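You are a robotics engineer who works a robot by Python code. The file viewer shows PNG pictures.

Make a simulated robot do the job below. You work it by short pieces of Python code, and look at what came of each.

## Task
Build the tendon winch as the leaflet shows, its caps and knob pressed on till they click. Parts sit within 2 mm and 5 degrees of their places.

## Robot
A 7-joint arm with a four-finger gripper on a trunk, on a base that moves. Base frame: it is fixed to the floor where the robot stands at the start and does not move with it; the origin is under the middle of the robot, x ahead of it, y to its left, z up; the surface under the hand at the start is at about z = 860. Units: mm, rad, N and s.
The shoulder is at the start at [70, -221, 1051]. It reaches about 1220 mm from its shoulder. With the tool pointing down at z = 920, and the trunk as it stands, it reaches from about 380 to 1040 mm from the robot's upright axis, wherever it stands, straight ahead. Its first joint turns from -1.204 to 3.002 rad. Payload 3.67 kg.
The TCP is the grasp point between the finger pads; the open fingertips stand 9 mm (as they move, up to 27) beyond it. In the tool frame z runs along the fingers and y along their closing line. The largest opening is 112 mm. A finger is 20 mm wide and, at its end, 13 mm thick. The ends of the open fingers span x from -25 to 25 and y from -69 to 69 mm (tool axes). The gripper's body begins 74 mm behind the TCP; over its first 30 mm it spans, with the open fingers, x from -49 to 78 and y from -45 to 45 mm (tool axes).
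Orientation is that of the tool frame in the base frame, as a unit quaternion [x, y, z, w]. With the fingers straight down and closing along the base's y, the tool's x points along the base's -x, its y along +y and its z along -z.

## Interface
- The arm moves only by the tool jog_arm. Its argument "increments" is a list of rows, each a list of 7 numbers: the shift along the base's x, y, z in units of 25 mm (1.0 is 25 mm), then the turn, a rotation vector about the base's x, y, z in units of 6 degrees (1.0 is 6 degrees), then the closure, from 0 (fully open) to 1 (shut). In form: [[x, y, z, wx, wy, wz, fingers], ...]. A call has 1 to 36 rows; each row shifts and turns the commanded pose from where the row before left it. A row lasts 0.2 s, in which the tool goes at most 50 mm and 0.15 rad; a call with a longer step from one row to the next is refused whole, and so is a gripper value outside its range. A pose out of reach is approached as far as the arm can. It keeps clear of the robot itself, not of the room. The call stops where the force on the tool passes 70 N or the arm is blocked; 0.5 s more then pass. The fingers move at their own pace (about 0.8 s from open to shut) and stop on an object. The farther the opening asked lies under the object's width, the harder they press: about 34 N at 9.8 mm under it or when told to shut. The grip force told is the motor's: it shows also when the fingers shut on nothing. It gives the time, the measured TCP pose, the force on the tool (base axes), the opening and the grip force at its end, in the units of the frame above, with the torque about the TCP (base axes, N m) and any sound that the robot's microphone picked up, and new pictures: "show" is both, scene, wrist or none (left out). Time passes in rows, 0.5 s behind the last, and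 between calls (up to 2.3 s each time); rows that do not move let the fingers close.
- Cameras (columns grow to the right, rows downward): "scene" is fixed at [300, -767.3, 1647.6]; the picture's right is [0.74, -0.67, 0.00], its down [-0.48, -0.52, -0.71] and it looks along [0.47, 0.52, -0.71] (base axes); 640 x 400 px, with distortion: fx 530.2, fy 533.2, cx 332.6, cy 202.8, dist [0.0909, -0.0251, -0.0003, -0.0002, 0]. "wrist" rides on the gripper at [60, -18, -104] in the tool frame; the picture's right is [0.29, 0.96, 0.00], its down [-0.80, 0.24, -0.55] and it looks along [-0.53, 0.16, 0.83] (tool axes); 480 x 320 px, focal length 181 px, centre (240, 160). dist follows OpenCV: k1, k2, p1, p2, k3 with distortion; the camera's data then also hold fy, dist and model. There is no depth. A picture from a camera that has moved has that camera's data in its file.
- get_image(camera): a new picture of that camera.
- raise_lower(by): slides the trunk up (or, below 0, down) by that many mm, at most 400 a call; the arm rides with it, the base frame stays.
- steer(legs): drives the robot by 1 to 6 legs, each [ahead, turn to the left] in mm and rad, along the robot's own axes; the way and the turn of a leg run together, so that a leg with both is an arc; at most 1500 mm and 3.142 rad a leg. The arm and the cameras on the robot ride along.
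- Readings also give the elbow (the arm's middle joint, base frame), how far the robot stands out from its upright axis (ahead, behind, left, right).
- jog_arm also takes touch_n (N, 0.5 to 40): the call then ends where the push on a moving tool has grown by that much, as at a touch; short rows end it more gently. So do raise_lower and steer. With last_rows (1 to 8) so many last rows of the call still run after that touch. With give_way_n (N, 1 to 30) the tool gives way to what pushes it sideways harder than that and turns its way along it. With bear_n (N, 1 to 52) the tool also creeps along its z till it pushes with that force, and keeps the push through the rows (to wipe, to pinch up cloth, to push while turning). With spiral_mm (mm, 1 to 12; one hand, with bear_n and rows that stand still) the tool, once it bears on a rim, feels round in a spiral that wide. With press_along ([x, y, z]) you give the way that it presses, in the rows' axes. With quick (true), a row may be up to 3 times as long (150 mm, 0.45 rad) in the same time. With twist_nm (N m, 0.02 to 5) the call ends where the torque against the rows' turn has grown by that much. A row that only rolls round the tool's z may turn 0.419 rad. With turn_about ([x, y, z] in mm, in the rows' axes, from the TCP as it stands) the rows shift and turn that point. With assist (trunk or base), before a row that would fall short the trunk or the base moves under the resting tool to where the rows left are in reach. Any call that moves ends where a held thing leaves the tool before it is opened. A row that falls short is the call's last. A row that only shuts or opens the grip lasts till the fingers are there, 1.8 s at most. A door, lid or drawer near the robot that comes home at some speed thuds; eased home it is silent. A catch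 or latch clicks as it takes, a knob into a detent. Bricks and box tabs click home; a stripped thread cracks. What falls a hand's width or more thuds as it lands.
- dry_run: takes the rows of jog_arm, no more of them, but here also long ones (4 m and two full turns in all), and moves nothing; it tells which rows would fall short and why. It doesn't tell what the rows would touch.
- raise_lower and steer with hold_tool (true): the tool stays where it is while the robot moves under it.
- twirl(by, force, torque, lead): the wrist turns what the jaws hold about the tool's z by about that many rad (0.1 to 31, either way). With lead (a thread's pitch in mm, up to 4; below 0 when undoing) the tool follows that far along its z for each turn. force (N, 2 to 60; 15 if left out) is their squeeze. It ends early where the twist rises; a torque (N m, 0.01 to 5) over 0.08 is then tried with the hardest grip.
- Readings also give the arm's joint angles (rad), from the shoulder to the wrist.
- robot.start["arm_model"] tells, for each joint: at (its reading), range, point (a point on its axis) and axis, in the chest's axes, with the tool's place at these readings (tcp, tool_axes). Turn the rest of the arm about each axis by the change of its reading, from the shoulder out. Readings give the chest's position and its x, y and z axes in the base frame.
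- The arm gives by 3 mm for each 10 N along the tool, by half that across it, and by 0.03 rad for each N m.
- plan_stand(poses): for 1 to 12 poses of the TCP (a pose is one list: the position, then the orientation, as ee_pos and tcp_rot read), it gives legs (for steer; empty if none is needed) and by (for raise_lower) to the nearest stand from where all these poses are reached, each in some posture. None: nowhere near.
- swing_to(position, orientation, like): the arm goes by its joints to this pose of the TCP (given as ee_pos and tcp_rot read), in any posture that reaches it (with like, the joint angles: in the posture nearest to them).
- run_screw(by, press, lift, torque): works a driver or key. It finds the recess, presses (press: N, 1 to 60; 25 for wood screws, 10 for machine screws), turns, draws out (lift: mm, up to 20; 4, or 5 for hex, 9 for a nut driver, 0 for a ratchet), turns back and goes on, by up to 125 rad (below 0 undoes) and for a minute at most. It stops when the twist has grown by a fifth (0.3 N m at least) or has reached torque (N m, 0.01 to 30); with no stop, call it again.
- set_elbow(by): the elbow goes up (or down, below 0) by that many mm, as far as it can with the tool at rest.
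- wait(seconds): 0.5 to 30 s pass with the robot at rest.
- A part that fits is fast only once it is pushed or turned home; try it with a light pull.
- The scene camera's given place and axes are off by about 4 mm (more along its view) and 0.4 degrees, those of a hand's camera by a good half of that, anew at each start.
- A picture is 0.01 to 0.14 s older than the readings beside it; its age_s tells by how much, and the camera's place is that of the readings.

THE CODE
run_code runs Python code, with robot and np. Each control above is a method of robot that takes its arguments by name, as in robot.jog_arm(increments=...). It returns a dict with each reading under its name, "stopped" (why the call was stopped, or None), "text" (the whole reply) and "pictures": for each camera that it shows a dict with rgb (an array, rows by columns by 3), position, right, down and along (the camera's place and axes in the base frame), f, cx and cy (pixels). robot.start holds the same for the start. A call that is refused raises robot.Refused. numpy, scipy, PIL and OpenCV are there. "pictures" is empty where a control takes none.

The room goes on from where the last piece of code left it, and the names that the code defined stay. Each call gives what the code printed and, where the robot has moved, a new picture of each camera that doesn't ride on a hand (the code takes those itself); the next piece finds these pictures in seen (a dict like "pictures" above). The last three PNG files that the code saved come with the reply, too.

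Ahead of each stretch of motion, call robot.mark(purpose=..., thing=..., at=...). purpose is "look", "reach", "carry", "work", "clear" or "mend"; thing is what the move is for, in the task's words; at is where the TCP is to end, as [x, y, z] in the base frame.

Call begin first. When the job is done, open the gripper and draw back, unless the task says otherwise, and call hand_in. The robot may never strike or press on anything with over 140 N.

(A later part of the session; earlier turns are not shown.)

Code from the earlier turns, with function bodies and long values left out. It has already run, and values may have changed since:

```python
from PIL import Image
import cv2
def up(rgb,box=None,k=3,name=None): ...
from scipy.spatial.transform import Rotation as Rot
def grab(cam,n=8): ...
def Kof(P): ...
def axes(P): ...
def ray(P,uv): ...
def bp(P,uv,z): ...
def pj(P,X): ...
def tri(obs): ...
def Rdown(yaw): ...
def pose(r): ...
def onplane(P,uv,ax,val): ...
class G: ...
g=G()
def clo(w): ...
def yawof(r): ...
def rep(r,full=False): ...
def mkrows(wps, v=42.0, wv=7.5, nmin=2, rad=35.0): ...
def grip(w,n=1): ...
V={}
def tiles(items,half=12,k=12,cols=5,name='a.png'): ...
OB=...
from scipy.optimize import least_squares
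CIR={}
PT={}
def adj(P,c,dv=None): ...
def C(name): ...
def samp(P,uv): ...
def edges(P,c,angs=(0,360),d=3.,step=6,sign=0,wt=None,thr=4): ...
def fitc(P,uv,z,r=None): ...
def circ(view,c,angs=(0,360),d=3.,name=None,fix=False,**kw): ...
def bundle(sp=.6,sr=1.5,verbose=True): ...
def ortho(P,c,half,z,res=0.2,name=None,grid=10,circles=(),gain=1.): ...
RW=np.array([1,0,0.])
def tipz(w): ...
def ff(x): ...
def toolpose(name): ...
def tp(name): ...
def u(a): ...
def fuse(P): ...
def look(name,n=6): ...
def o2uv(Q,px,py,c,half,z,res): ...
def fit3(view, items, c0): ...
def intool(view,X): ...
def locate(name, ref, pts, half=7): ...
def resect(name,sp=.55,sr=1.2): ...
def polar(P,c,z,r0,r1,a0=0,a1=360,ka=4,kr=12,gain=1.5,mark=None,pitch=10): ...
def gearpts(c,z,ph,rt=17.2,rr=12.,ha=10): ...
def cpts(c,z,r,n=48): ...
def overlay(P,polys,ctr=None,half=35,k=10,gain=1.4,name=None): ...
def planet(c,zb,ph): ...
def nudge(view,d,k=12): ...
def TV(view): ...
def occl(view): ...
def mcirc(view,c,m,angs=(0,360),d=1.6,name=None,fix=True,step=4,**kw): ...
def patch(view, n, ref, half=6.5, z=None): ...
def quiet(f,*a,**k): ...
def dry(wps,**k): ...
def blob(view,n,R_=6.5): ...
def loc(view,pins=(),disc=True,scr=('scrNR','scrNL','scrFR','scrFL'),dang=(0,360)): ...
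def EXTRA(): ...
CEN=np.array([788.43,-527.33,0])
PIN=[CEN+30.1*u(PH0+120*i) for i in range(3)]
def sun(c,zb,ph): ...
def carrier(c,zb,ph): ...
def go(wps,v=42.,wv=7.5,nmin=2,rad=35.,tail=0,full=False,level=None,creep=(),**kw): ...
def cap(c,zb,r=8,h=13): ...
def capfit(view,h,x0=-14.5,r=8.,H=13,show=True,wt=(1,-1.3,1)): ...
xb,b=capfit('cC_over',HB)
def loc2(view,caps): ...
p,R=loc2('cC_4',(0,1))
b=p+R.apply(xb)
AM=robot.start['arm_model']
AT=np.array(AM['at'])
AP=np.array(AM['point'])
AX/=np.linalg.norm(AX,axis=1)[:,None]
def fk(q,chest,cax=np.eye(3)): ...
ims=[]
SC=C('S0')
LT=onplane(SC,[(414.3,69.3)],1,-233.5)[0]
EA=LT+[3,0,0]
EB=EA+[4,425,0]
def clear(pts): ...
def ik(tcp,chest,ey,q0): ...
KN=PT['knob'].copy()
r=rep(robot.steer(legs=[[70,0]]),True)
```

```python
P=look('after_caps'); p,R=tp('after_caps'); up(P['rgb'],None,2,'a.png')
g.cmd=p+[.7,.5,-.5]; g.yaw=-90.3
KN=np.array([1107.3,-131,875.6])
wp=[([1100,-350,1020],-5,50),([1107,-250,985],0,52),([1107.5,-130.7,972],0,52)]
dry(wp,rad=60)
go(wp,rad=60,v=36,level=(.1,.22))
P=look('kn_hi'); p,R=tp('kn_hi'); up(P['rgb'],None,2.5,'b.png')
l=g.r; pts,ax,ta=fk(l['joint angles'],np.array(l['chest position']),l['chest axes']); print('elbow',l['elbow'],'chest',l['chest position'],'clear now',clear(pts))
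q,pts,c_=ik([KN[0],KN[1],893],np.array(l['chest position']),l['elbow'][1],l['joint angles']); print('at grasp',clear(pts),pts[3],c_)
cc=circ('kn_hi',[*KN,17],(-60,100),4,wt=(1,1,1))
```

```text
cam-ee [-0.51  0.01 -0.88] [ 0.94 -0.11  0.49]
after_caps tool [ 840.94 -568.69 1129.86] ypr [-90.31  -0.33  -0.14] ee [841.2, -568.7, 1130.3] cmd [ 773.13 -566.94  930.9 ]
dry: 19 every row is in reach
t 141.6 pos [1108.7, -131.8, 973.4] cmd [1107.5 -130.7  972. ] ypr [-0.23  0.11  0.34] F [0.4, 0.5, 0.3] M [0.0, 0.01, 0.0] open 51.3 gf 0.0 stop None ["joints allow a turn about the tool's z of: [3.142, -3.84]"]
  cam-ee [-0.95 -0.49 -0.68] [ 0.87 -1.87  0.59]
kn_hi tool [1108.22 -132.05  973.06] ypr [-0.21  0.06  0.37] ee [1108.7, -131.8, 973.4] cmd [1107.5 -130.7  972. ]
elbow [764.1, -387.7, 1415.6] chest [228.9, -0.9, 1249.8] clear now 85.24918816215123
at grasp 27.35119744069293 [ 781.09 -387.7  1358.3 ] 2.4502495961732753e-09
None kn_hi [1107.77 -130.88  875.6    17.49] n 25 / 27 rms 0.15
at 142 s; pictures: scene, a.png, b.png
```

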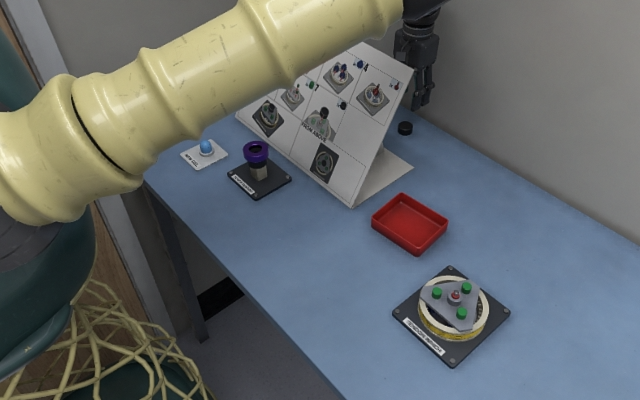

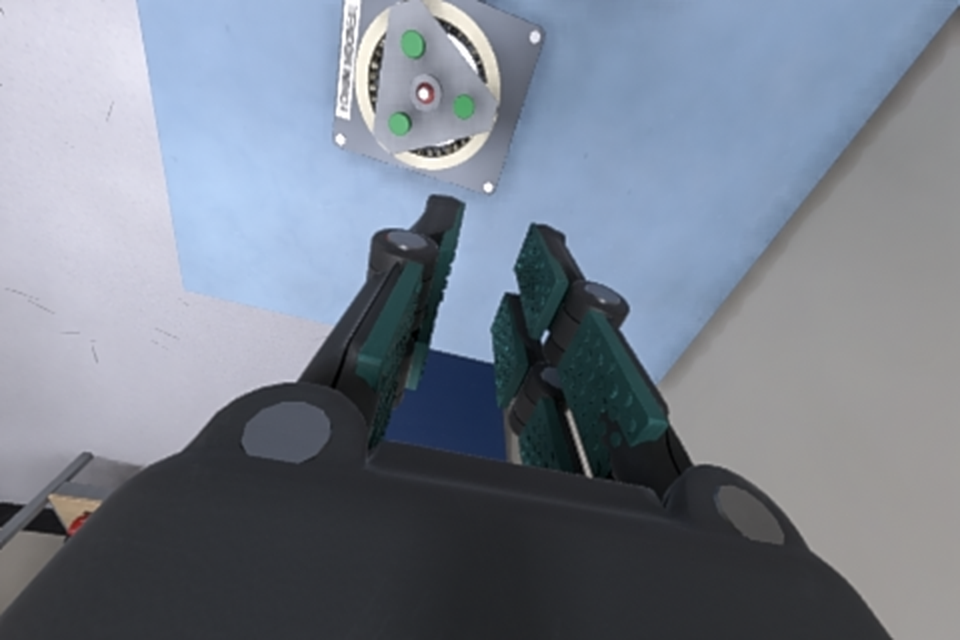

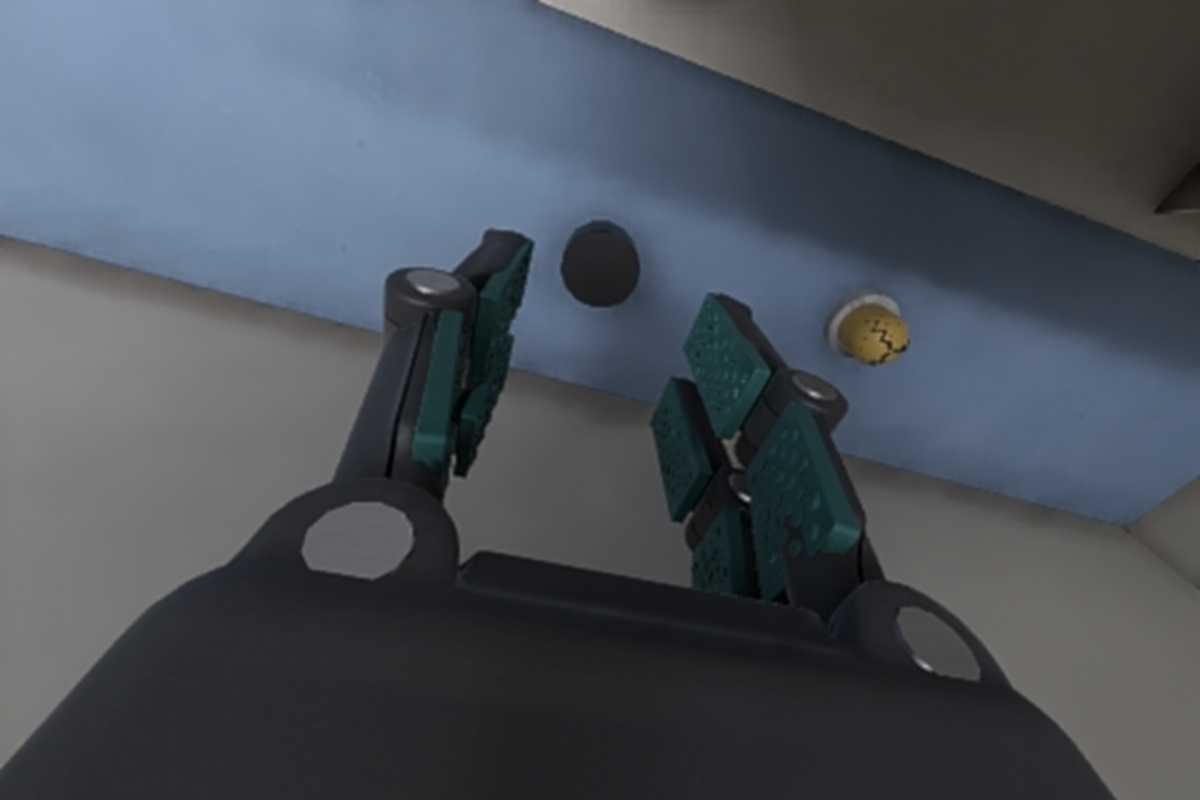

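```python
print(V['plC_hi']['r']['elbow'],V['plC_grip']['r']['elbow'])
def clr():
    l=g.r; pts,ax,ta=fk(l['joint angles'],np.array(l['chest position']),l['chest axes']); c=clear(pts); print('elbow',l['elbow'],'clear',c); return c
drift=abs(V['plC_hi']['r']['elbow'][1]-V['plC_grip']['r']['elbow'][1])
robot.mark(purpose='reach',thing='knob',at=[1107.4,-131,893])
if drift>8:
    go([([1107.6,-130.2,922],0,50)],v=22); assert clr()>40
go([([1107.6,-130.2,892],0,50)],v=22,creep=(3,1.5,.7),level=(-.2,0)); clr()
P=look('kn_lo'); p,R=tp('kn_lo'); zlo=p[2]
cc=circ('kn_lo',[*KN,17],(-40,80),4,wt=(1,1,1),fix=True); x=intool('kn_lo',cc[:3]); print('in tool',x)
if abs(x[0])<2.5 and abs(x[1])<3:
    grip(20)
    P=look('kn_grip'); p,R=tp('kn_grip'); HN=(p[2]+zlo)/2-858.2
    xk,a=capfit('kn_grip',HN,0,17,17.8,wt=(1,1,1)); overlay(TV('kn_grip'),cap((-xk[0],xk[1]),-HN,17,17.8),half=35,k=12,gain=2,name='a.png')
up(P['rgb'],None,2,'b.png')
```

```text
[633.6, -460.7, 1268.2] [643.1, -458.2, 1257.9]
t 144.0 pos [1107.1, -128.8, 892.9] cmd [1107.6 -130.2  892. ] ypr [0.23 0.34 0.23] F [-0.7, 0.4, 0.5] M [-0.01, 0.0, 0.0] open 51.3 gf 0.0 stop None ["joints allow a turn about the tool's z of: [3.142, -3.84]"]
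elbow [782.2, -373.9, 1370.4] clear 31.07019380910937
  cam-ee [ 1.28 -1.09 -2.28] [-2.27  0.89  1.53]
kn_lo tool [1107.74 -129.35  891.76] ypr [0.27 0.37 0.16] ee [1107.1, -128.8, 892.9] cmd [1107.6 -130.2  892. ]
None kn_lo [1107.66 -130.67  875.6    17.  ] n 19 / 20 rms 0.30
in tool [-0.02 -1.37 16.16]
t 144.5 pos [1107.3, -129.0, 892.6] cmd [1107.6 -130.2  892. ] ypr [-0.34  0.23  0.12] F [0.0, 0.6, 0.4] M [-0.01, -0.01, 0.02] open 34.7 gf 34.3 stop None ['mean force: [-0.18, -0.14, 0.57]', "joints allow a turn about the tool's z of: [3.142, -3.84]"]
  cam-ee [ 0.8  -0.49 -1.69] [0.43 1.54 1.93]
kn_grip tool [1107.7  -129.25  891.76] ypr [-0.29  0.27  0.13] ee [1107.3, -129.0, 892.6] cmd [1107.6 -130.2  892. ]
cap in hand [-0.18  0.28] res 0.21 0.21 rms 0.21
at 145 s; pictures: scene, a.png, b.png
```

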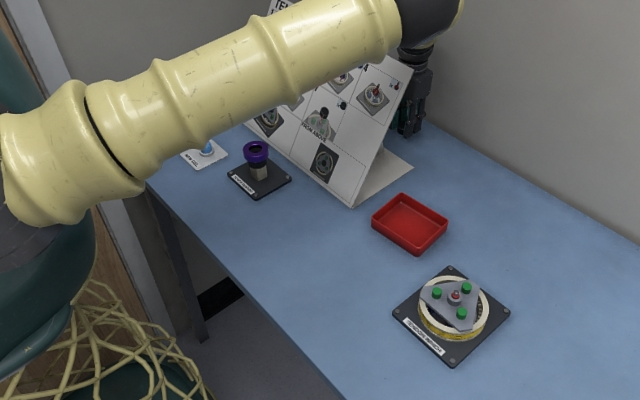

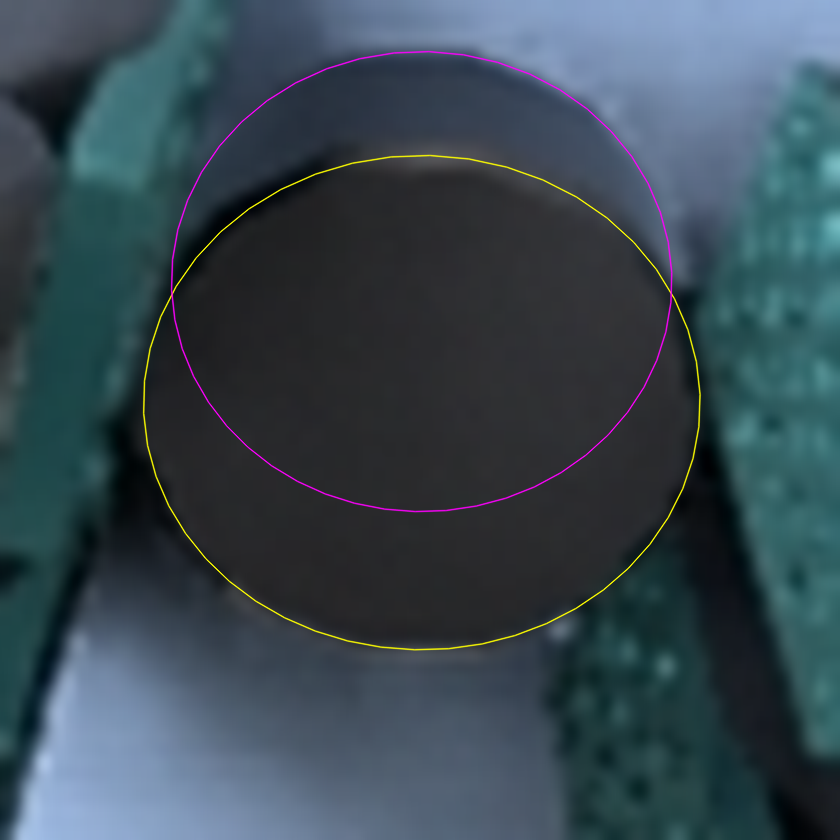

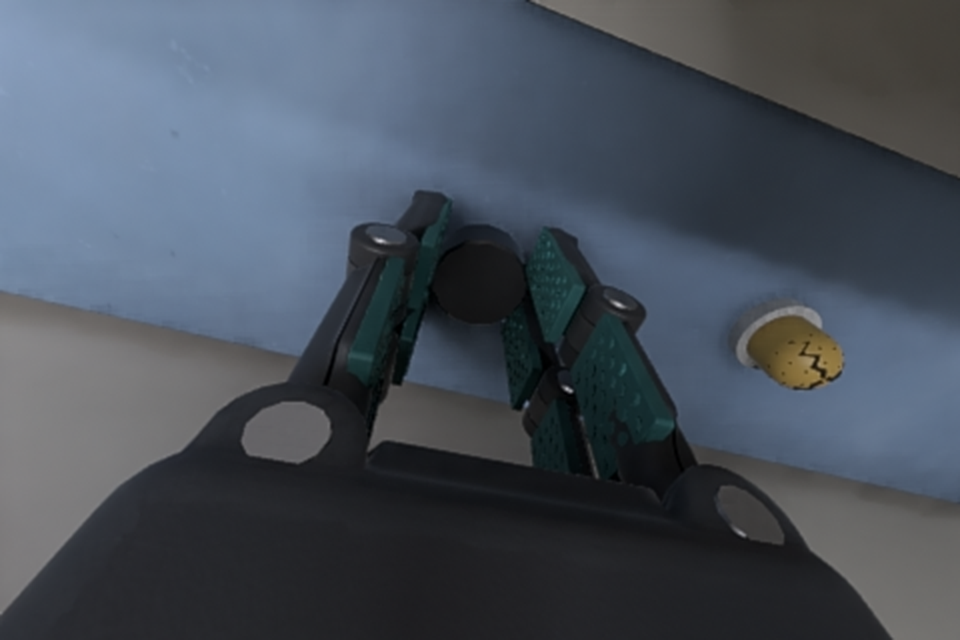

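```python
for v,w_ in (('cA_4',-RW),('cA_over',-RW)): circ(v,[*CEN[:2],924.6,3],(0,360),1.2,wt=w_,step=15)
c=overlay(C('cC_4'),[cpts(CEN,924.6,3),cpts(CEN,923.6,4),cpts(CEN,914.6,6),cpts(CEN,912.4,12)],half=25,k=12,gain=1.3)
t=CEN+[.8,.5,0]
robot.mark(purpose='carry',thing='knob',at=[788.4,-527.3,949])
cm=g.cmd.copy(); wp=[([cm[0],cm[1],975],None,20),([1100,-340,990],0,20),([t[0],t[1],998],0,20),([t[0],t[1],924.6+HN+3],0,20)]
dry(wp,rad=35)
go(wp,rad=35,v=38,creep=(3,1.5,.7),level=(0,-.15))
P=look('kn_over'); up(P['rgb'],None,3,'b.png'); p,R=loc2('kn_over',()); xk,a=capfit('kn_over',HN,0,17.2,17.8,wt=(1,1,1))
b=p+R.apply(xk); print('HN',HN,'bottom',b,'need',CEN[:2]-b[:2]); print([k for k in OB if k[1]=='kn_over'])
m=occl('kn_over'); mcirc('kn_over',CIR['ring2O'],m,wt=[-1,-1,1],angs=(135,225)); mcirc('cC_4',CIR['ring2O'],occl('cC_4'),wt=[-1,-1,1],angs=(15,100,135,225))
b=overlay(C('kn_over'),carrier(CEN,892.6,-1.1)[:1]+cap(PIN[1],898.7)+cap(PIN[2],898.7),half=75,k=4,gain=1.1)
Image.fromarray(np.hstack([a,b,c])).save('a.png')
```

```text
None cA_4 [ 788.48 -527.27  924.6     3.09] n 24 / 24 rms 0.06
None cA_over [ 788.57 -527.1   924.6     3.13] n 24 / 24 rms 0.05
dry: 19 every row is in reach
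t 150.2 pos [790.1, -525.2, 960.9] cmd [ 789.23 -526.83  961.16] ypr [0.23 0.   0.23] F [-0.7, 0.4, -1.3] M [0.05, -0.06, 0.01] open 34.0 gf 33.9 stop None ["joints allow a turn about the tool's z of: [2.443, -3.491]"]
  cam-ee [-0.93 -1.05 -1.86] [-0.21 -1.11 -1.44]
resect [0. 0. 0. 0. 0. 0.] cost 0.0
kn_over tool [ 789.63 -525.73  959.97] ypr [ 0.19 -0.03  0.22] ee [790.1, -525.2, 960.9] cmd [ 789.23 -526.83  961.16]
cap in hand [-0.13  0.01] res 0.05 0.0 rms 0.48
HN 33.55837922855778 bottom [ 789.52 -525.59  926.41] need [-1.09 -1.74]
[]
  None [ 788.26 -527.38  891.79   57.24] n 22 / 23 rms 0.13
  None [ 788.49 -528.09  891.79   57.24] n 30 / 32 rms 0.14
at 150 s; pictures: scene, b.png, a.png
```

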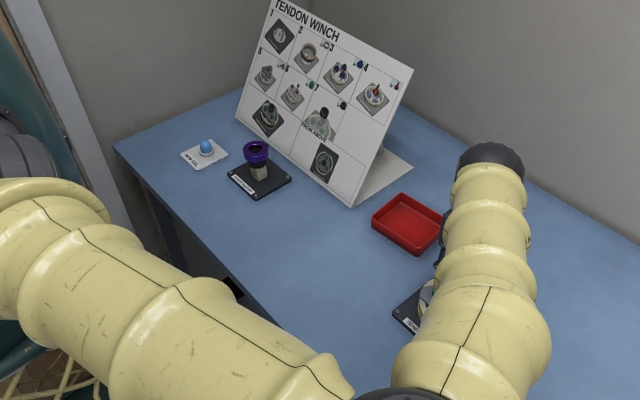

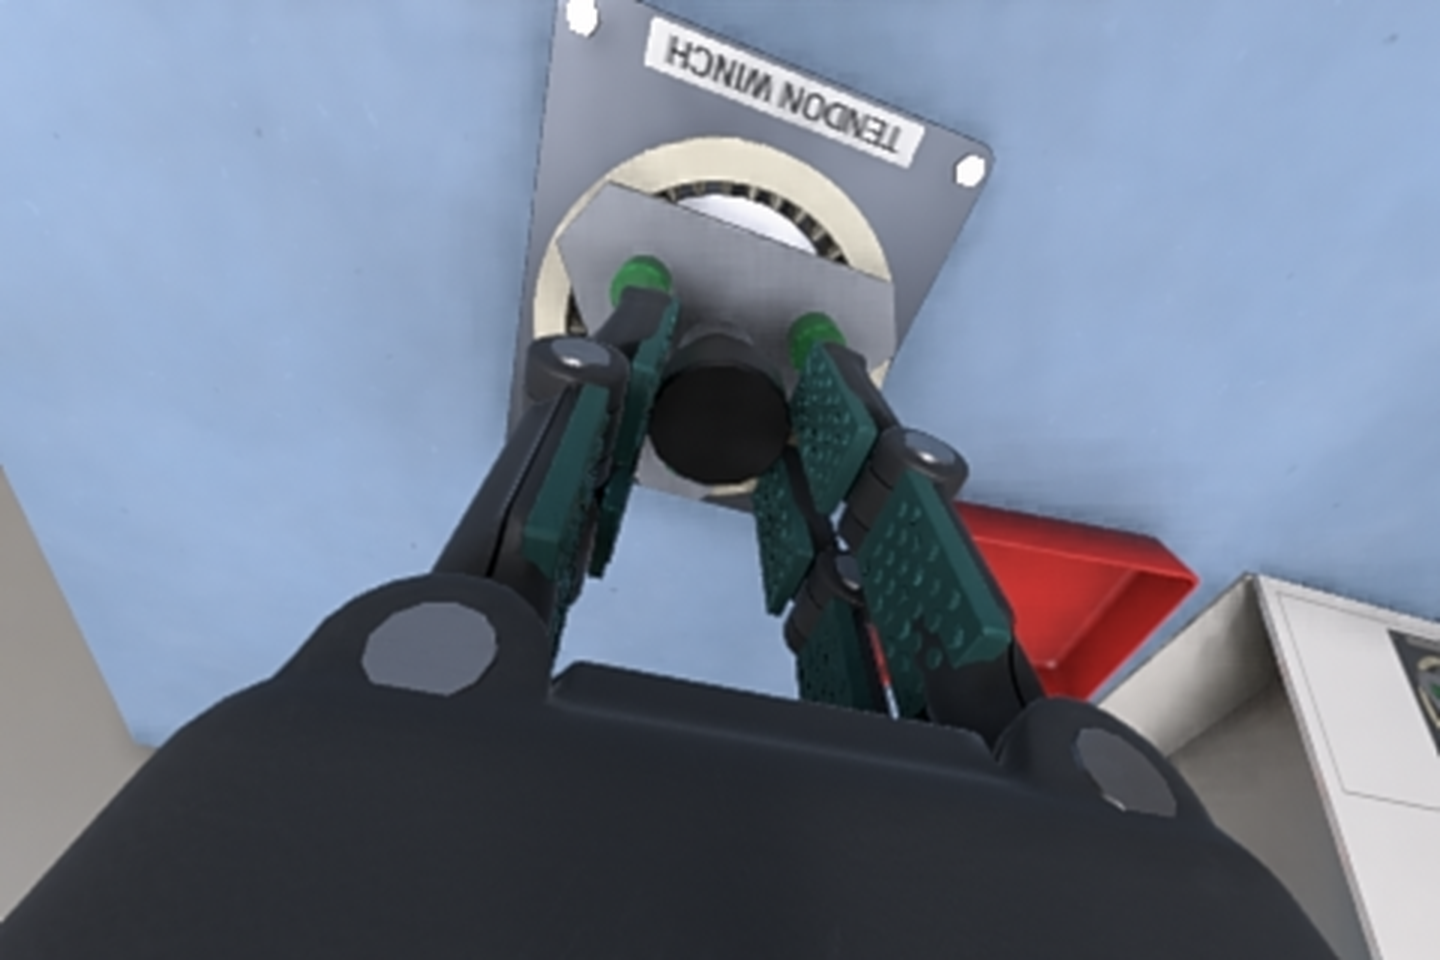

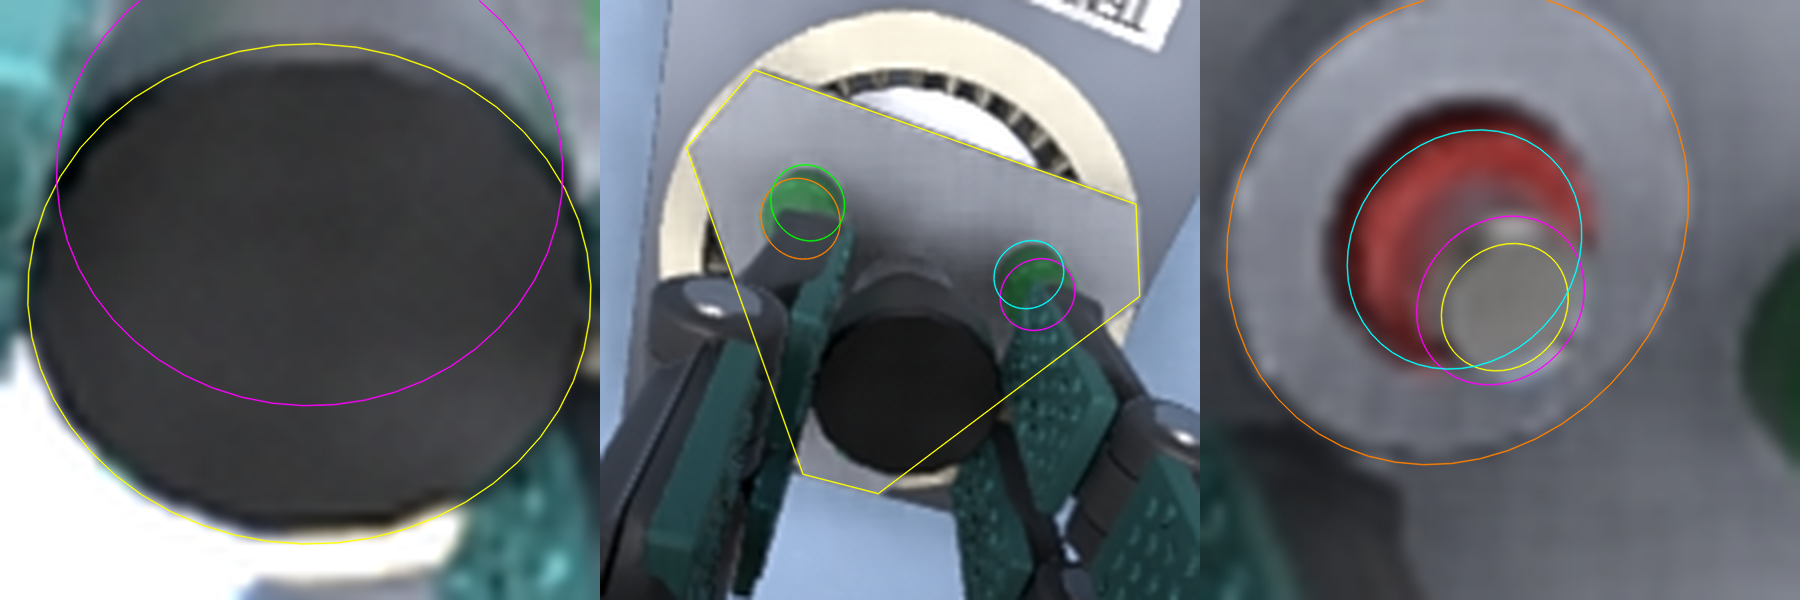

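```python
for i in (1,2): PT['capb%d'%i]=np.r_[PIN[i][:2],898.9]
def loc3(view):
    for it in range(2):
        for n in ('scrNR','scrNL'):
            b=blob(view,n,6.5 if n=='scrNL' else 5.6)
            if b is not None and 40<b[1]<62: OB[(n,view)]=tuple(b[0])
        for i,an in ((1,(165,290)),(2,(130,250))):
            cc=quiet(circ,view,[*PIN[i][:2],898.9,8],an,2,wt=(1,-1.3,1),step=6,fix=True,thr=1); OB[('capb%d'%i,view)]=tuple(pj(C(view),cc[:3]))
        out=quiet(resect,view,sp=.8)
    print({k[0]:np.round(bp(C(view),v,PT[k[0]][2])-PT[k[0]],2)[:2] for k,v in OB.items() if k[1]==view}); tp(view); return out
p,R=loc3('kn_over'); b=p+R.apply(xk); print('bottom',b,'need',CEN[:2]-b[:2])
```

```text
{'scrNL': array([-0.09, -0.14]), 'capb1': array([0.04, 0.27]), 'capb2': array([ 0.11, -0.08])}
kn_over tool [ 789.34 -526.19  959.04] ypr [ 0.16 -0.02  0.22] ee [790.1, -525.2, 960.9] cmd [ 789.23 -526.83  961.16]
bottom [ 789.22 -526.05  925.49] need [-0.79 -1.28]
at 150 s; pictures: none, as the robot has not moved
```

```python
t=g.cmd+[-.45,-.8,-.3]
go([(t,None,None),([t[0],t[1],948.5],None,None)],v=1.6,rad=.4,touch_n=7)
P=look('kn_2'); p,R=loc3('kn_2'); b=p+R.apply(xk); print('bottom',b,'need',CEN[:2]-b[:2])
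if b[2]<919:
    robot.mark(purpose='work',thing='knob',at=[788.4,-527.3,947.5])
    r=go([([g.cmd[0],g.cmd[1],941],None,None)],v=1.5,tail=2)
    P=look('kn_3'); p,R=loc3('kn_3'); b=p+R.apply(xk); print('bottom',b,'need',CEN[:2]-b[:2]); capfit('kn_3',HN,0,17.2,17.8,wt=(1,1,1))
```

```text
t 152.9 pos [788.8, -527.2, 950.1] cmd [ 788.78 -527.63  948.5 ] ypr [0.23 0.   0.23] F [0.5, 0.8, 1.2] M [0.02, -0.02, 0.0] open 34.0 gf 34.5 stop None ["joints allow a turn about the tool's z of: [2.443, -3.491]", 'heard: snap']
  cam-ee [ 0.1  -0.28 -0.81] [-1.52 -0.75  0.33]
{'scrNL': array([-0.09, -0.16]), 'capb1': array([0.01, 0.22]), 'capb2': array([ 0.15, -0.08])}
kn_2 tool [ 788.27 -527.21  948.83] ypr [ 0.21 -0.01  0.2 ] ee [788.8, -527.2, 950.1] cmd [ 788.78 -527.63  948.5 ]
bottom [ 788.14 -527.09  915.27] need [ 0.29 -0.24]
t 155.0 pos [789.1, -527.2, 950.0] cmd [ 788.78 -527.63  941.  ] ypr [0.23 0.11 0.11] F [-2.8, -0.7, 17.1] M [-0.04, 0.22, 0.01] open 34.0 gf 33.6 stop None ['mean force: [-2.59, -1.15, 17.14]', "joints allow a turn about the tool's z of: [2.443, -3.491]"]
  cam-ee [ 0.17 -0.12 -1.1 ] [-0.45  3.42 -0.41]
{'scrNL': array([-0.07, -0.14]), 'capb1': array([0.06, 0.19]), 'capb2': array([ 0.07, -0.06])}
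kn_3 tool [ 788.67 -527.19  948.78] ypr [0.2  0.23 0.11] ee [789.1, -527.2, 950.0] cmd [ 788.78 -527.63  941.  ]
bottom [ 788.41 -527.12  915.22] need [ 0.02 -0.21]
cap in hand [-0.42  1.09] res -0.05 -0.01 rms 0.58
at 155 s; pictures: scene
```

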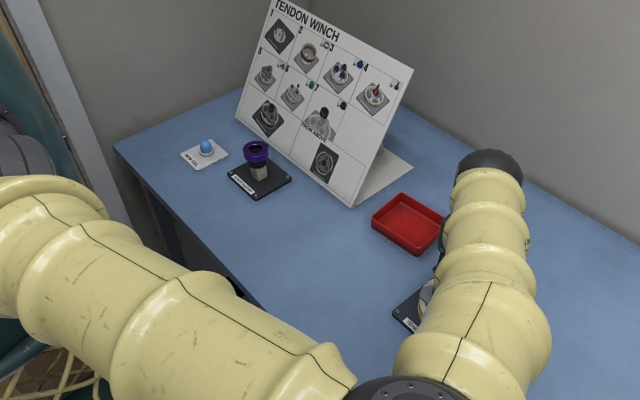

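```python
robot.mark(purpose='clear',thing='knob',at=[850,-400,1060])
go([([g.cmd[0],g.cmd[1],948.5],None,None)],v=4)
grip(52)
c=g.cmd.copy(); go([([c[0],c[1],1010],None,70),([850,-400,1060],0,112)],v=35,rad=25)
P=look('end'); V['S9']=grab('scene',16); up(P['rgb'],None,2.5,'b.png')
pol=carrier(CEN,892.6,-1.1)[:1]+[cpts(PIN[i],911.7,8) for i in range(3)]+[cpts(CEN,933,17.2),cpts(CEN,891.9,57.2)]
Image.fromarray(np.hstack([overlay(C('S9'),pol,half=45,k=8,gain=1.2),overlay(C('end'),pol,half=72,k=5,gain=1.1)])).save('a.png')
```

```text
t 156.1 pos [788.8, -527.1, 950.1] cmd [ 788.78 -527.63  948.5 ] ypr [ 0.23 -0.11  0.23] F [-1.1, -1.2, 1.7] M [-0.12, 0.03, 0.01] open 34.0 gf 33.3 stop None ["joints allow a turn about the tool's z of: [2.443, -3.491]"]
t 156.9 pos [789.1, -527.0, 950.0] cmd [ 788.78 -527.63  948.5 ] ypr [ 0.23 -0.11  0.23] F [0.4, 0.2, 0.9] M [0.0, -0.06, -0.01] open 52.6 gf 0.1 stop None ['mean force: [-0.28, -0.75, 0.52]', "joints allow a turn about the tool's z of: [2.443, -3.491]"]
t 159.1 pos [850.3, -399.4, 1060.2] cmd [ 850. -400. 1060.] ypr [-0.23 -0.34  0.11] F [-0.3, -0.8, 0.3] M [-0.01, -0.02, -0.01] open 110.6 gf 0.0 stop None ["joints allow a turn about the tool's z of: [4.014, -3.665]"]
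  cam-ee [ 0.4  -1.37 -1.27] [ 0.96 -0.22  1.02]
at 159 s; pictures: scene, b.png, a.png
```

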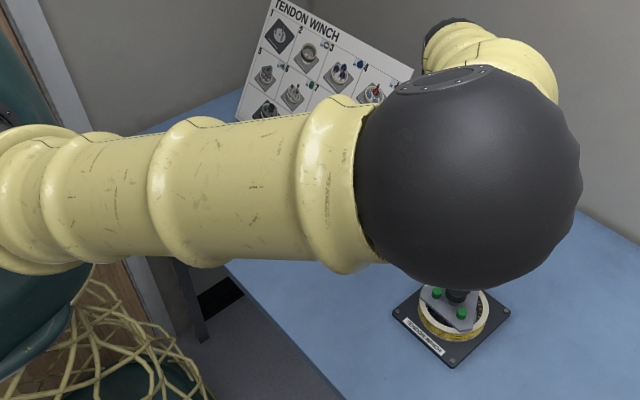

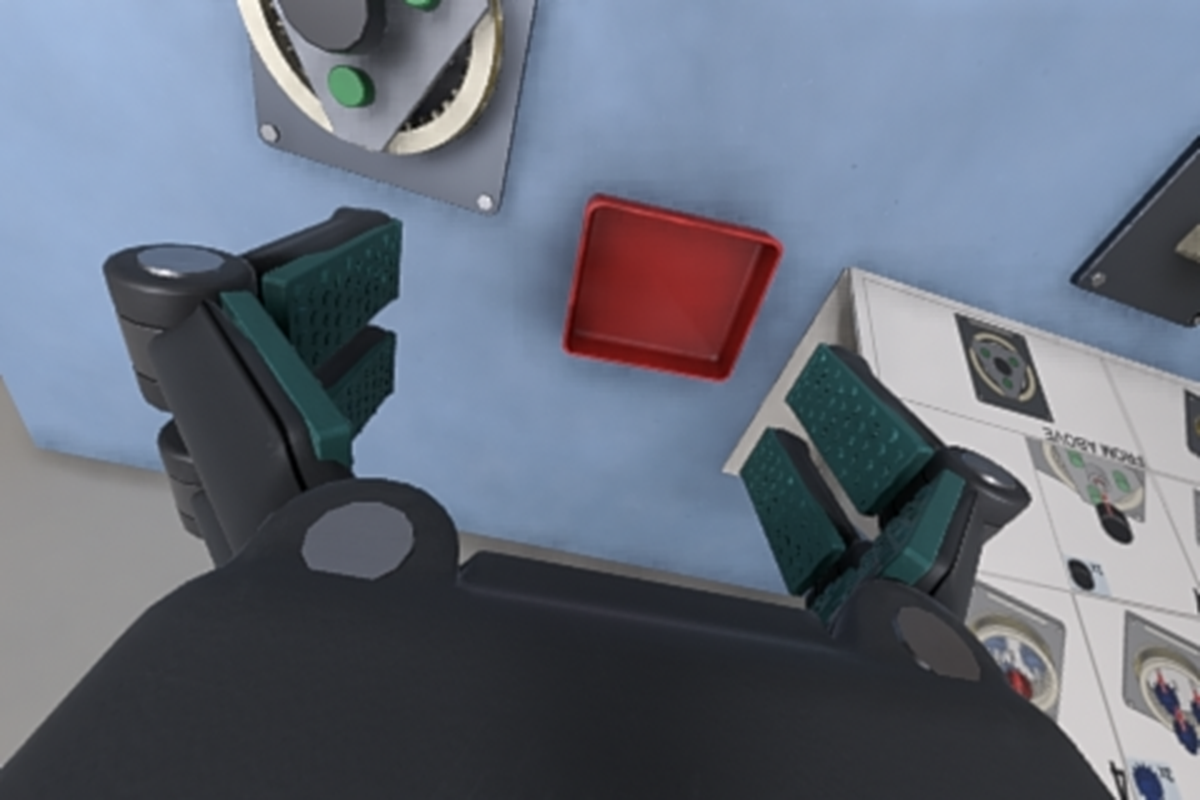

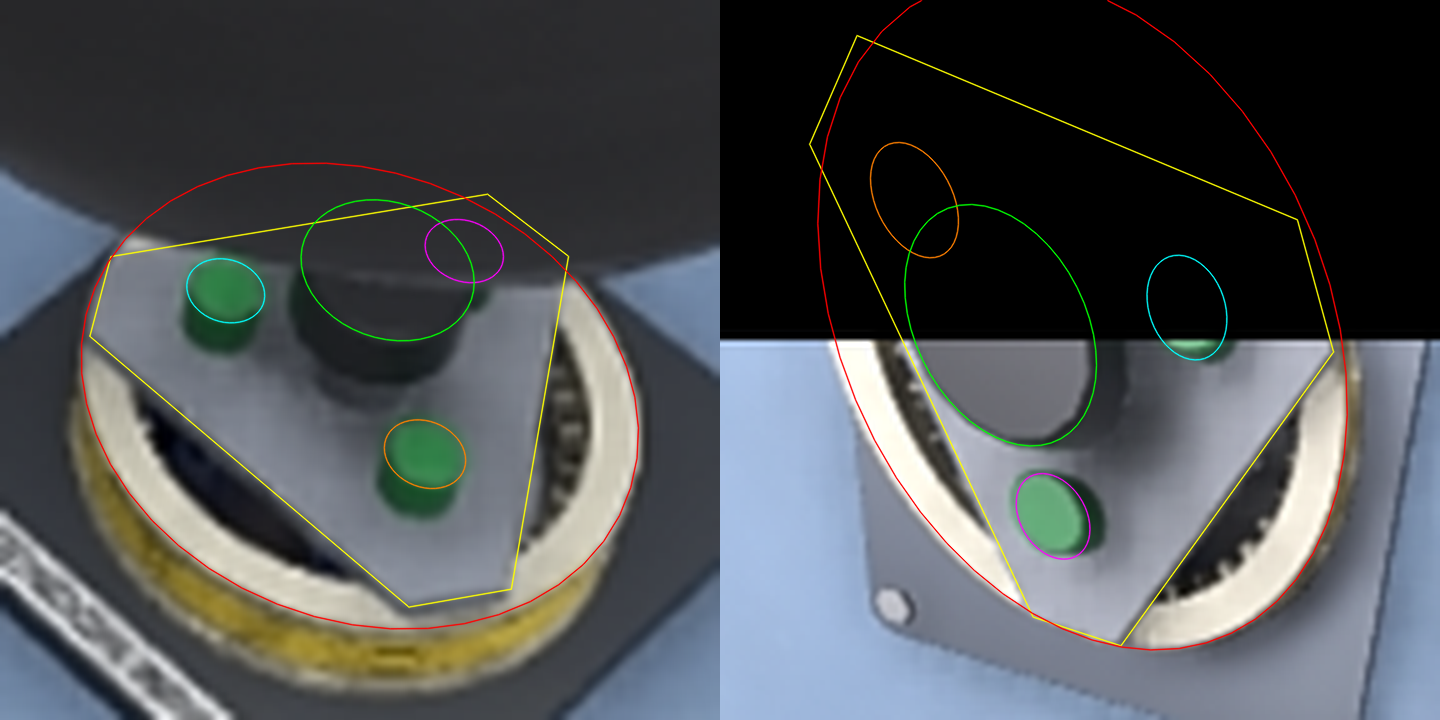

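Request:
hand_in()

```text
Handed in.
```

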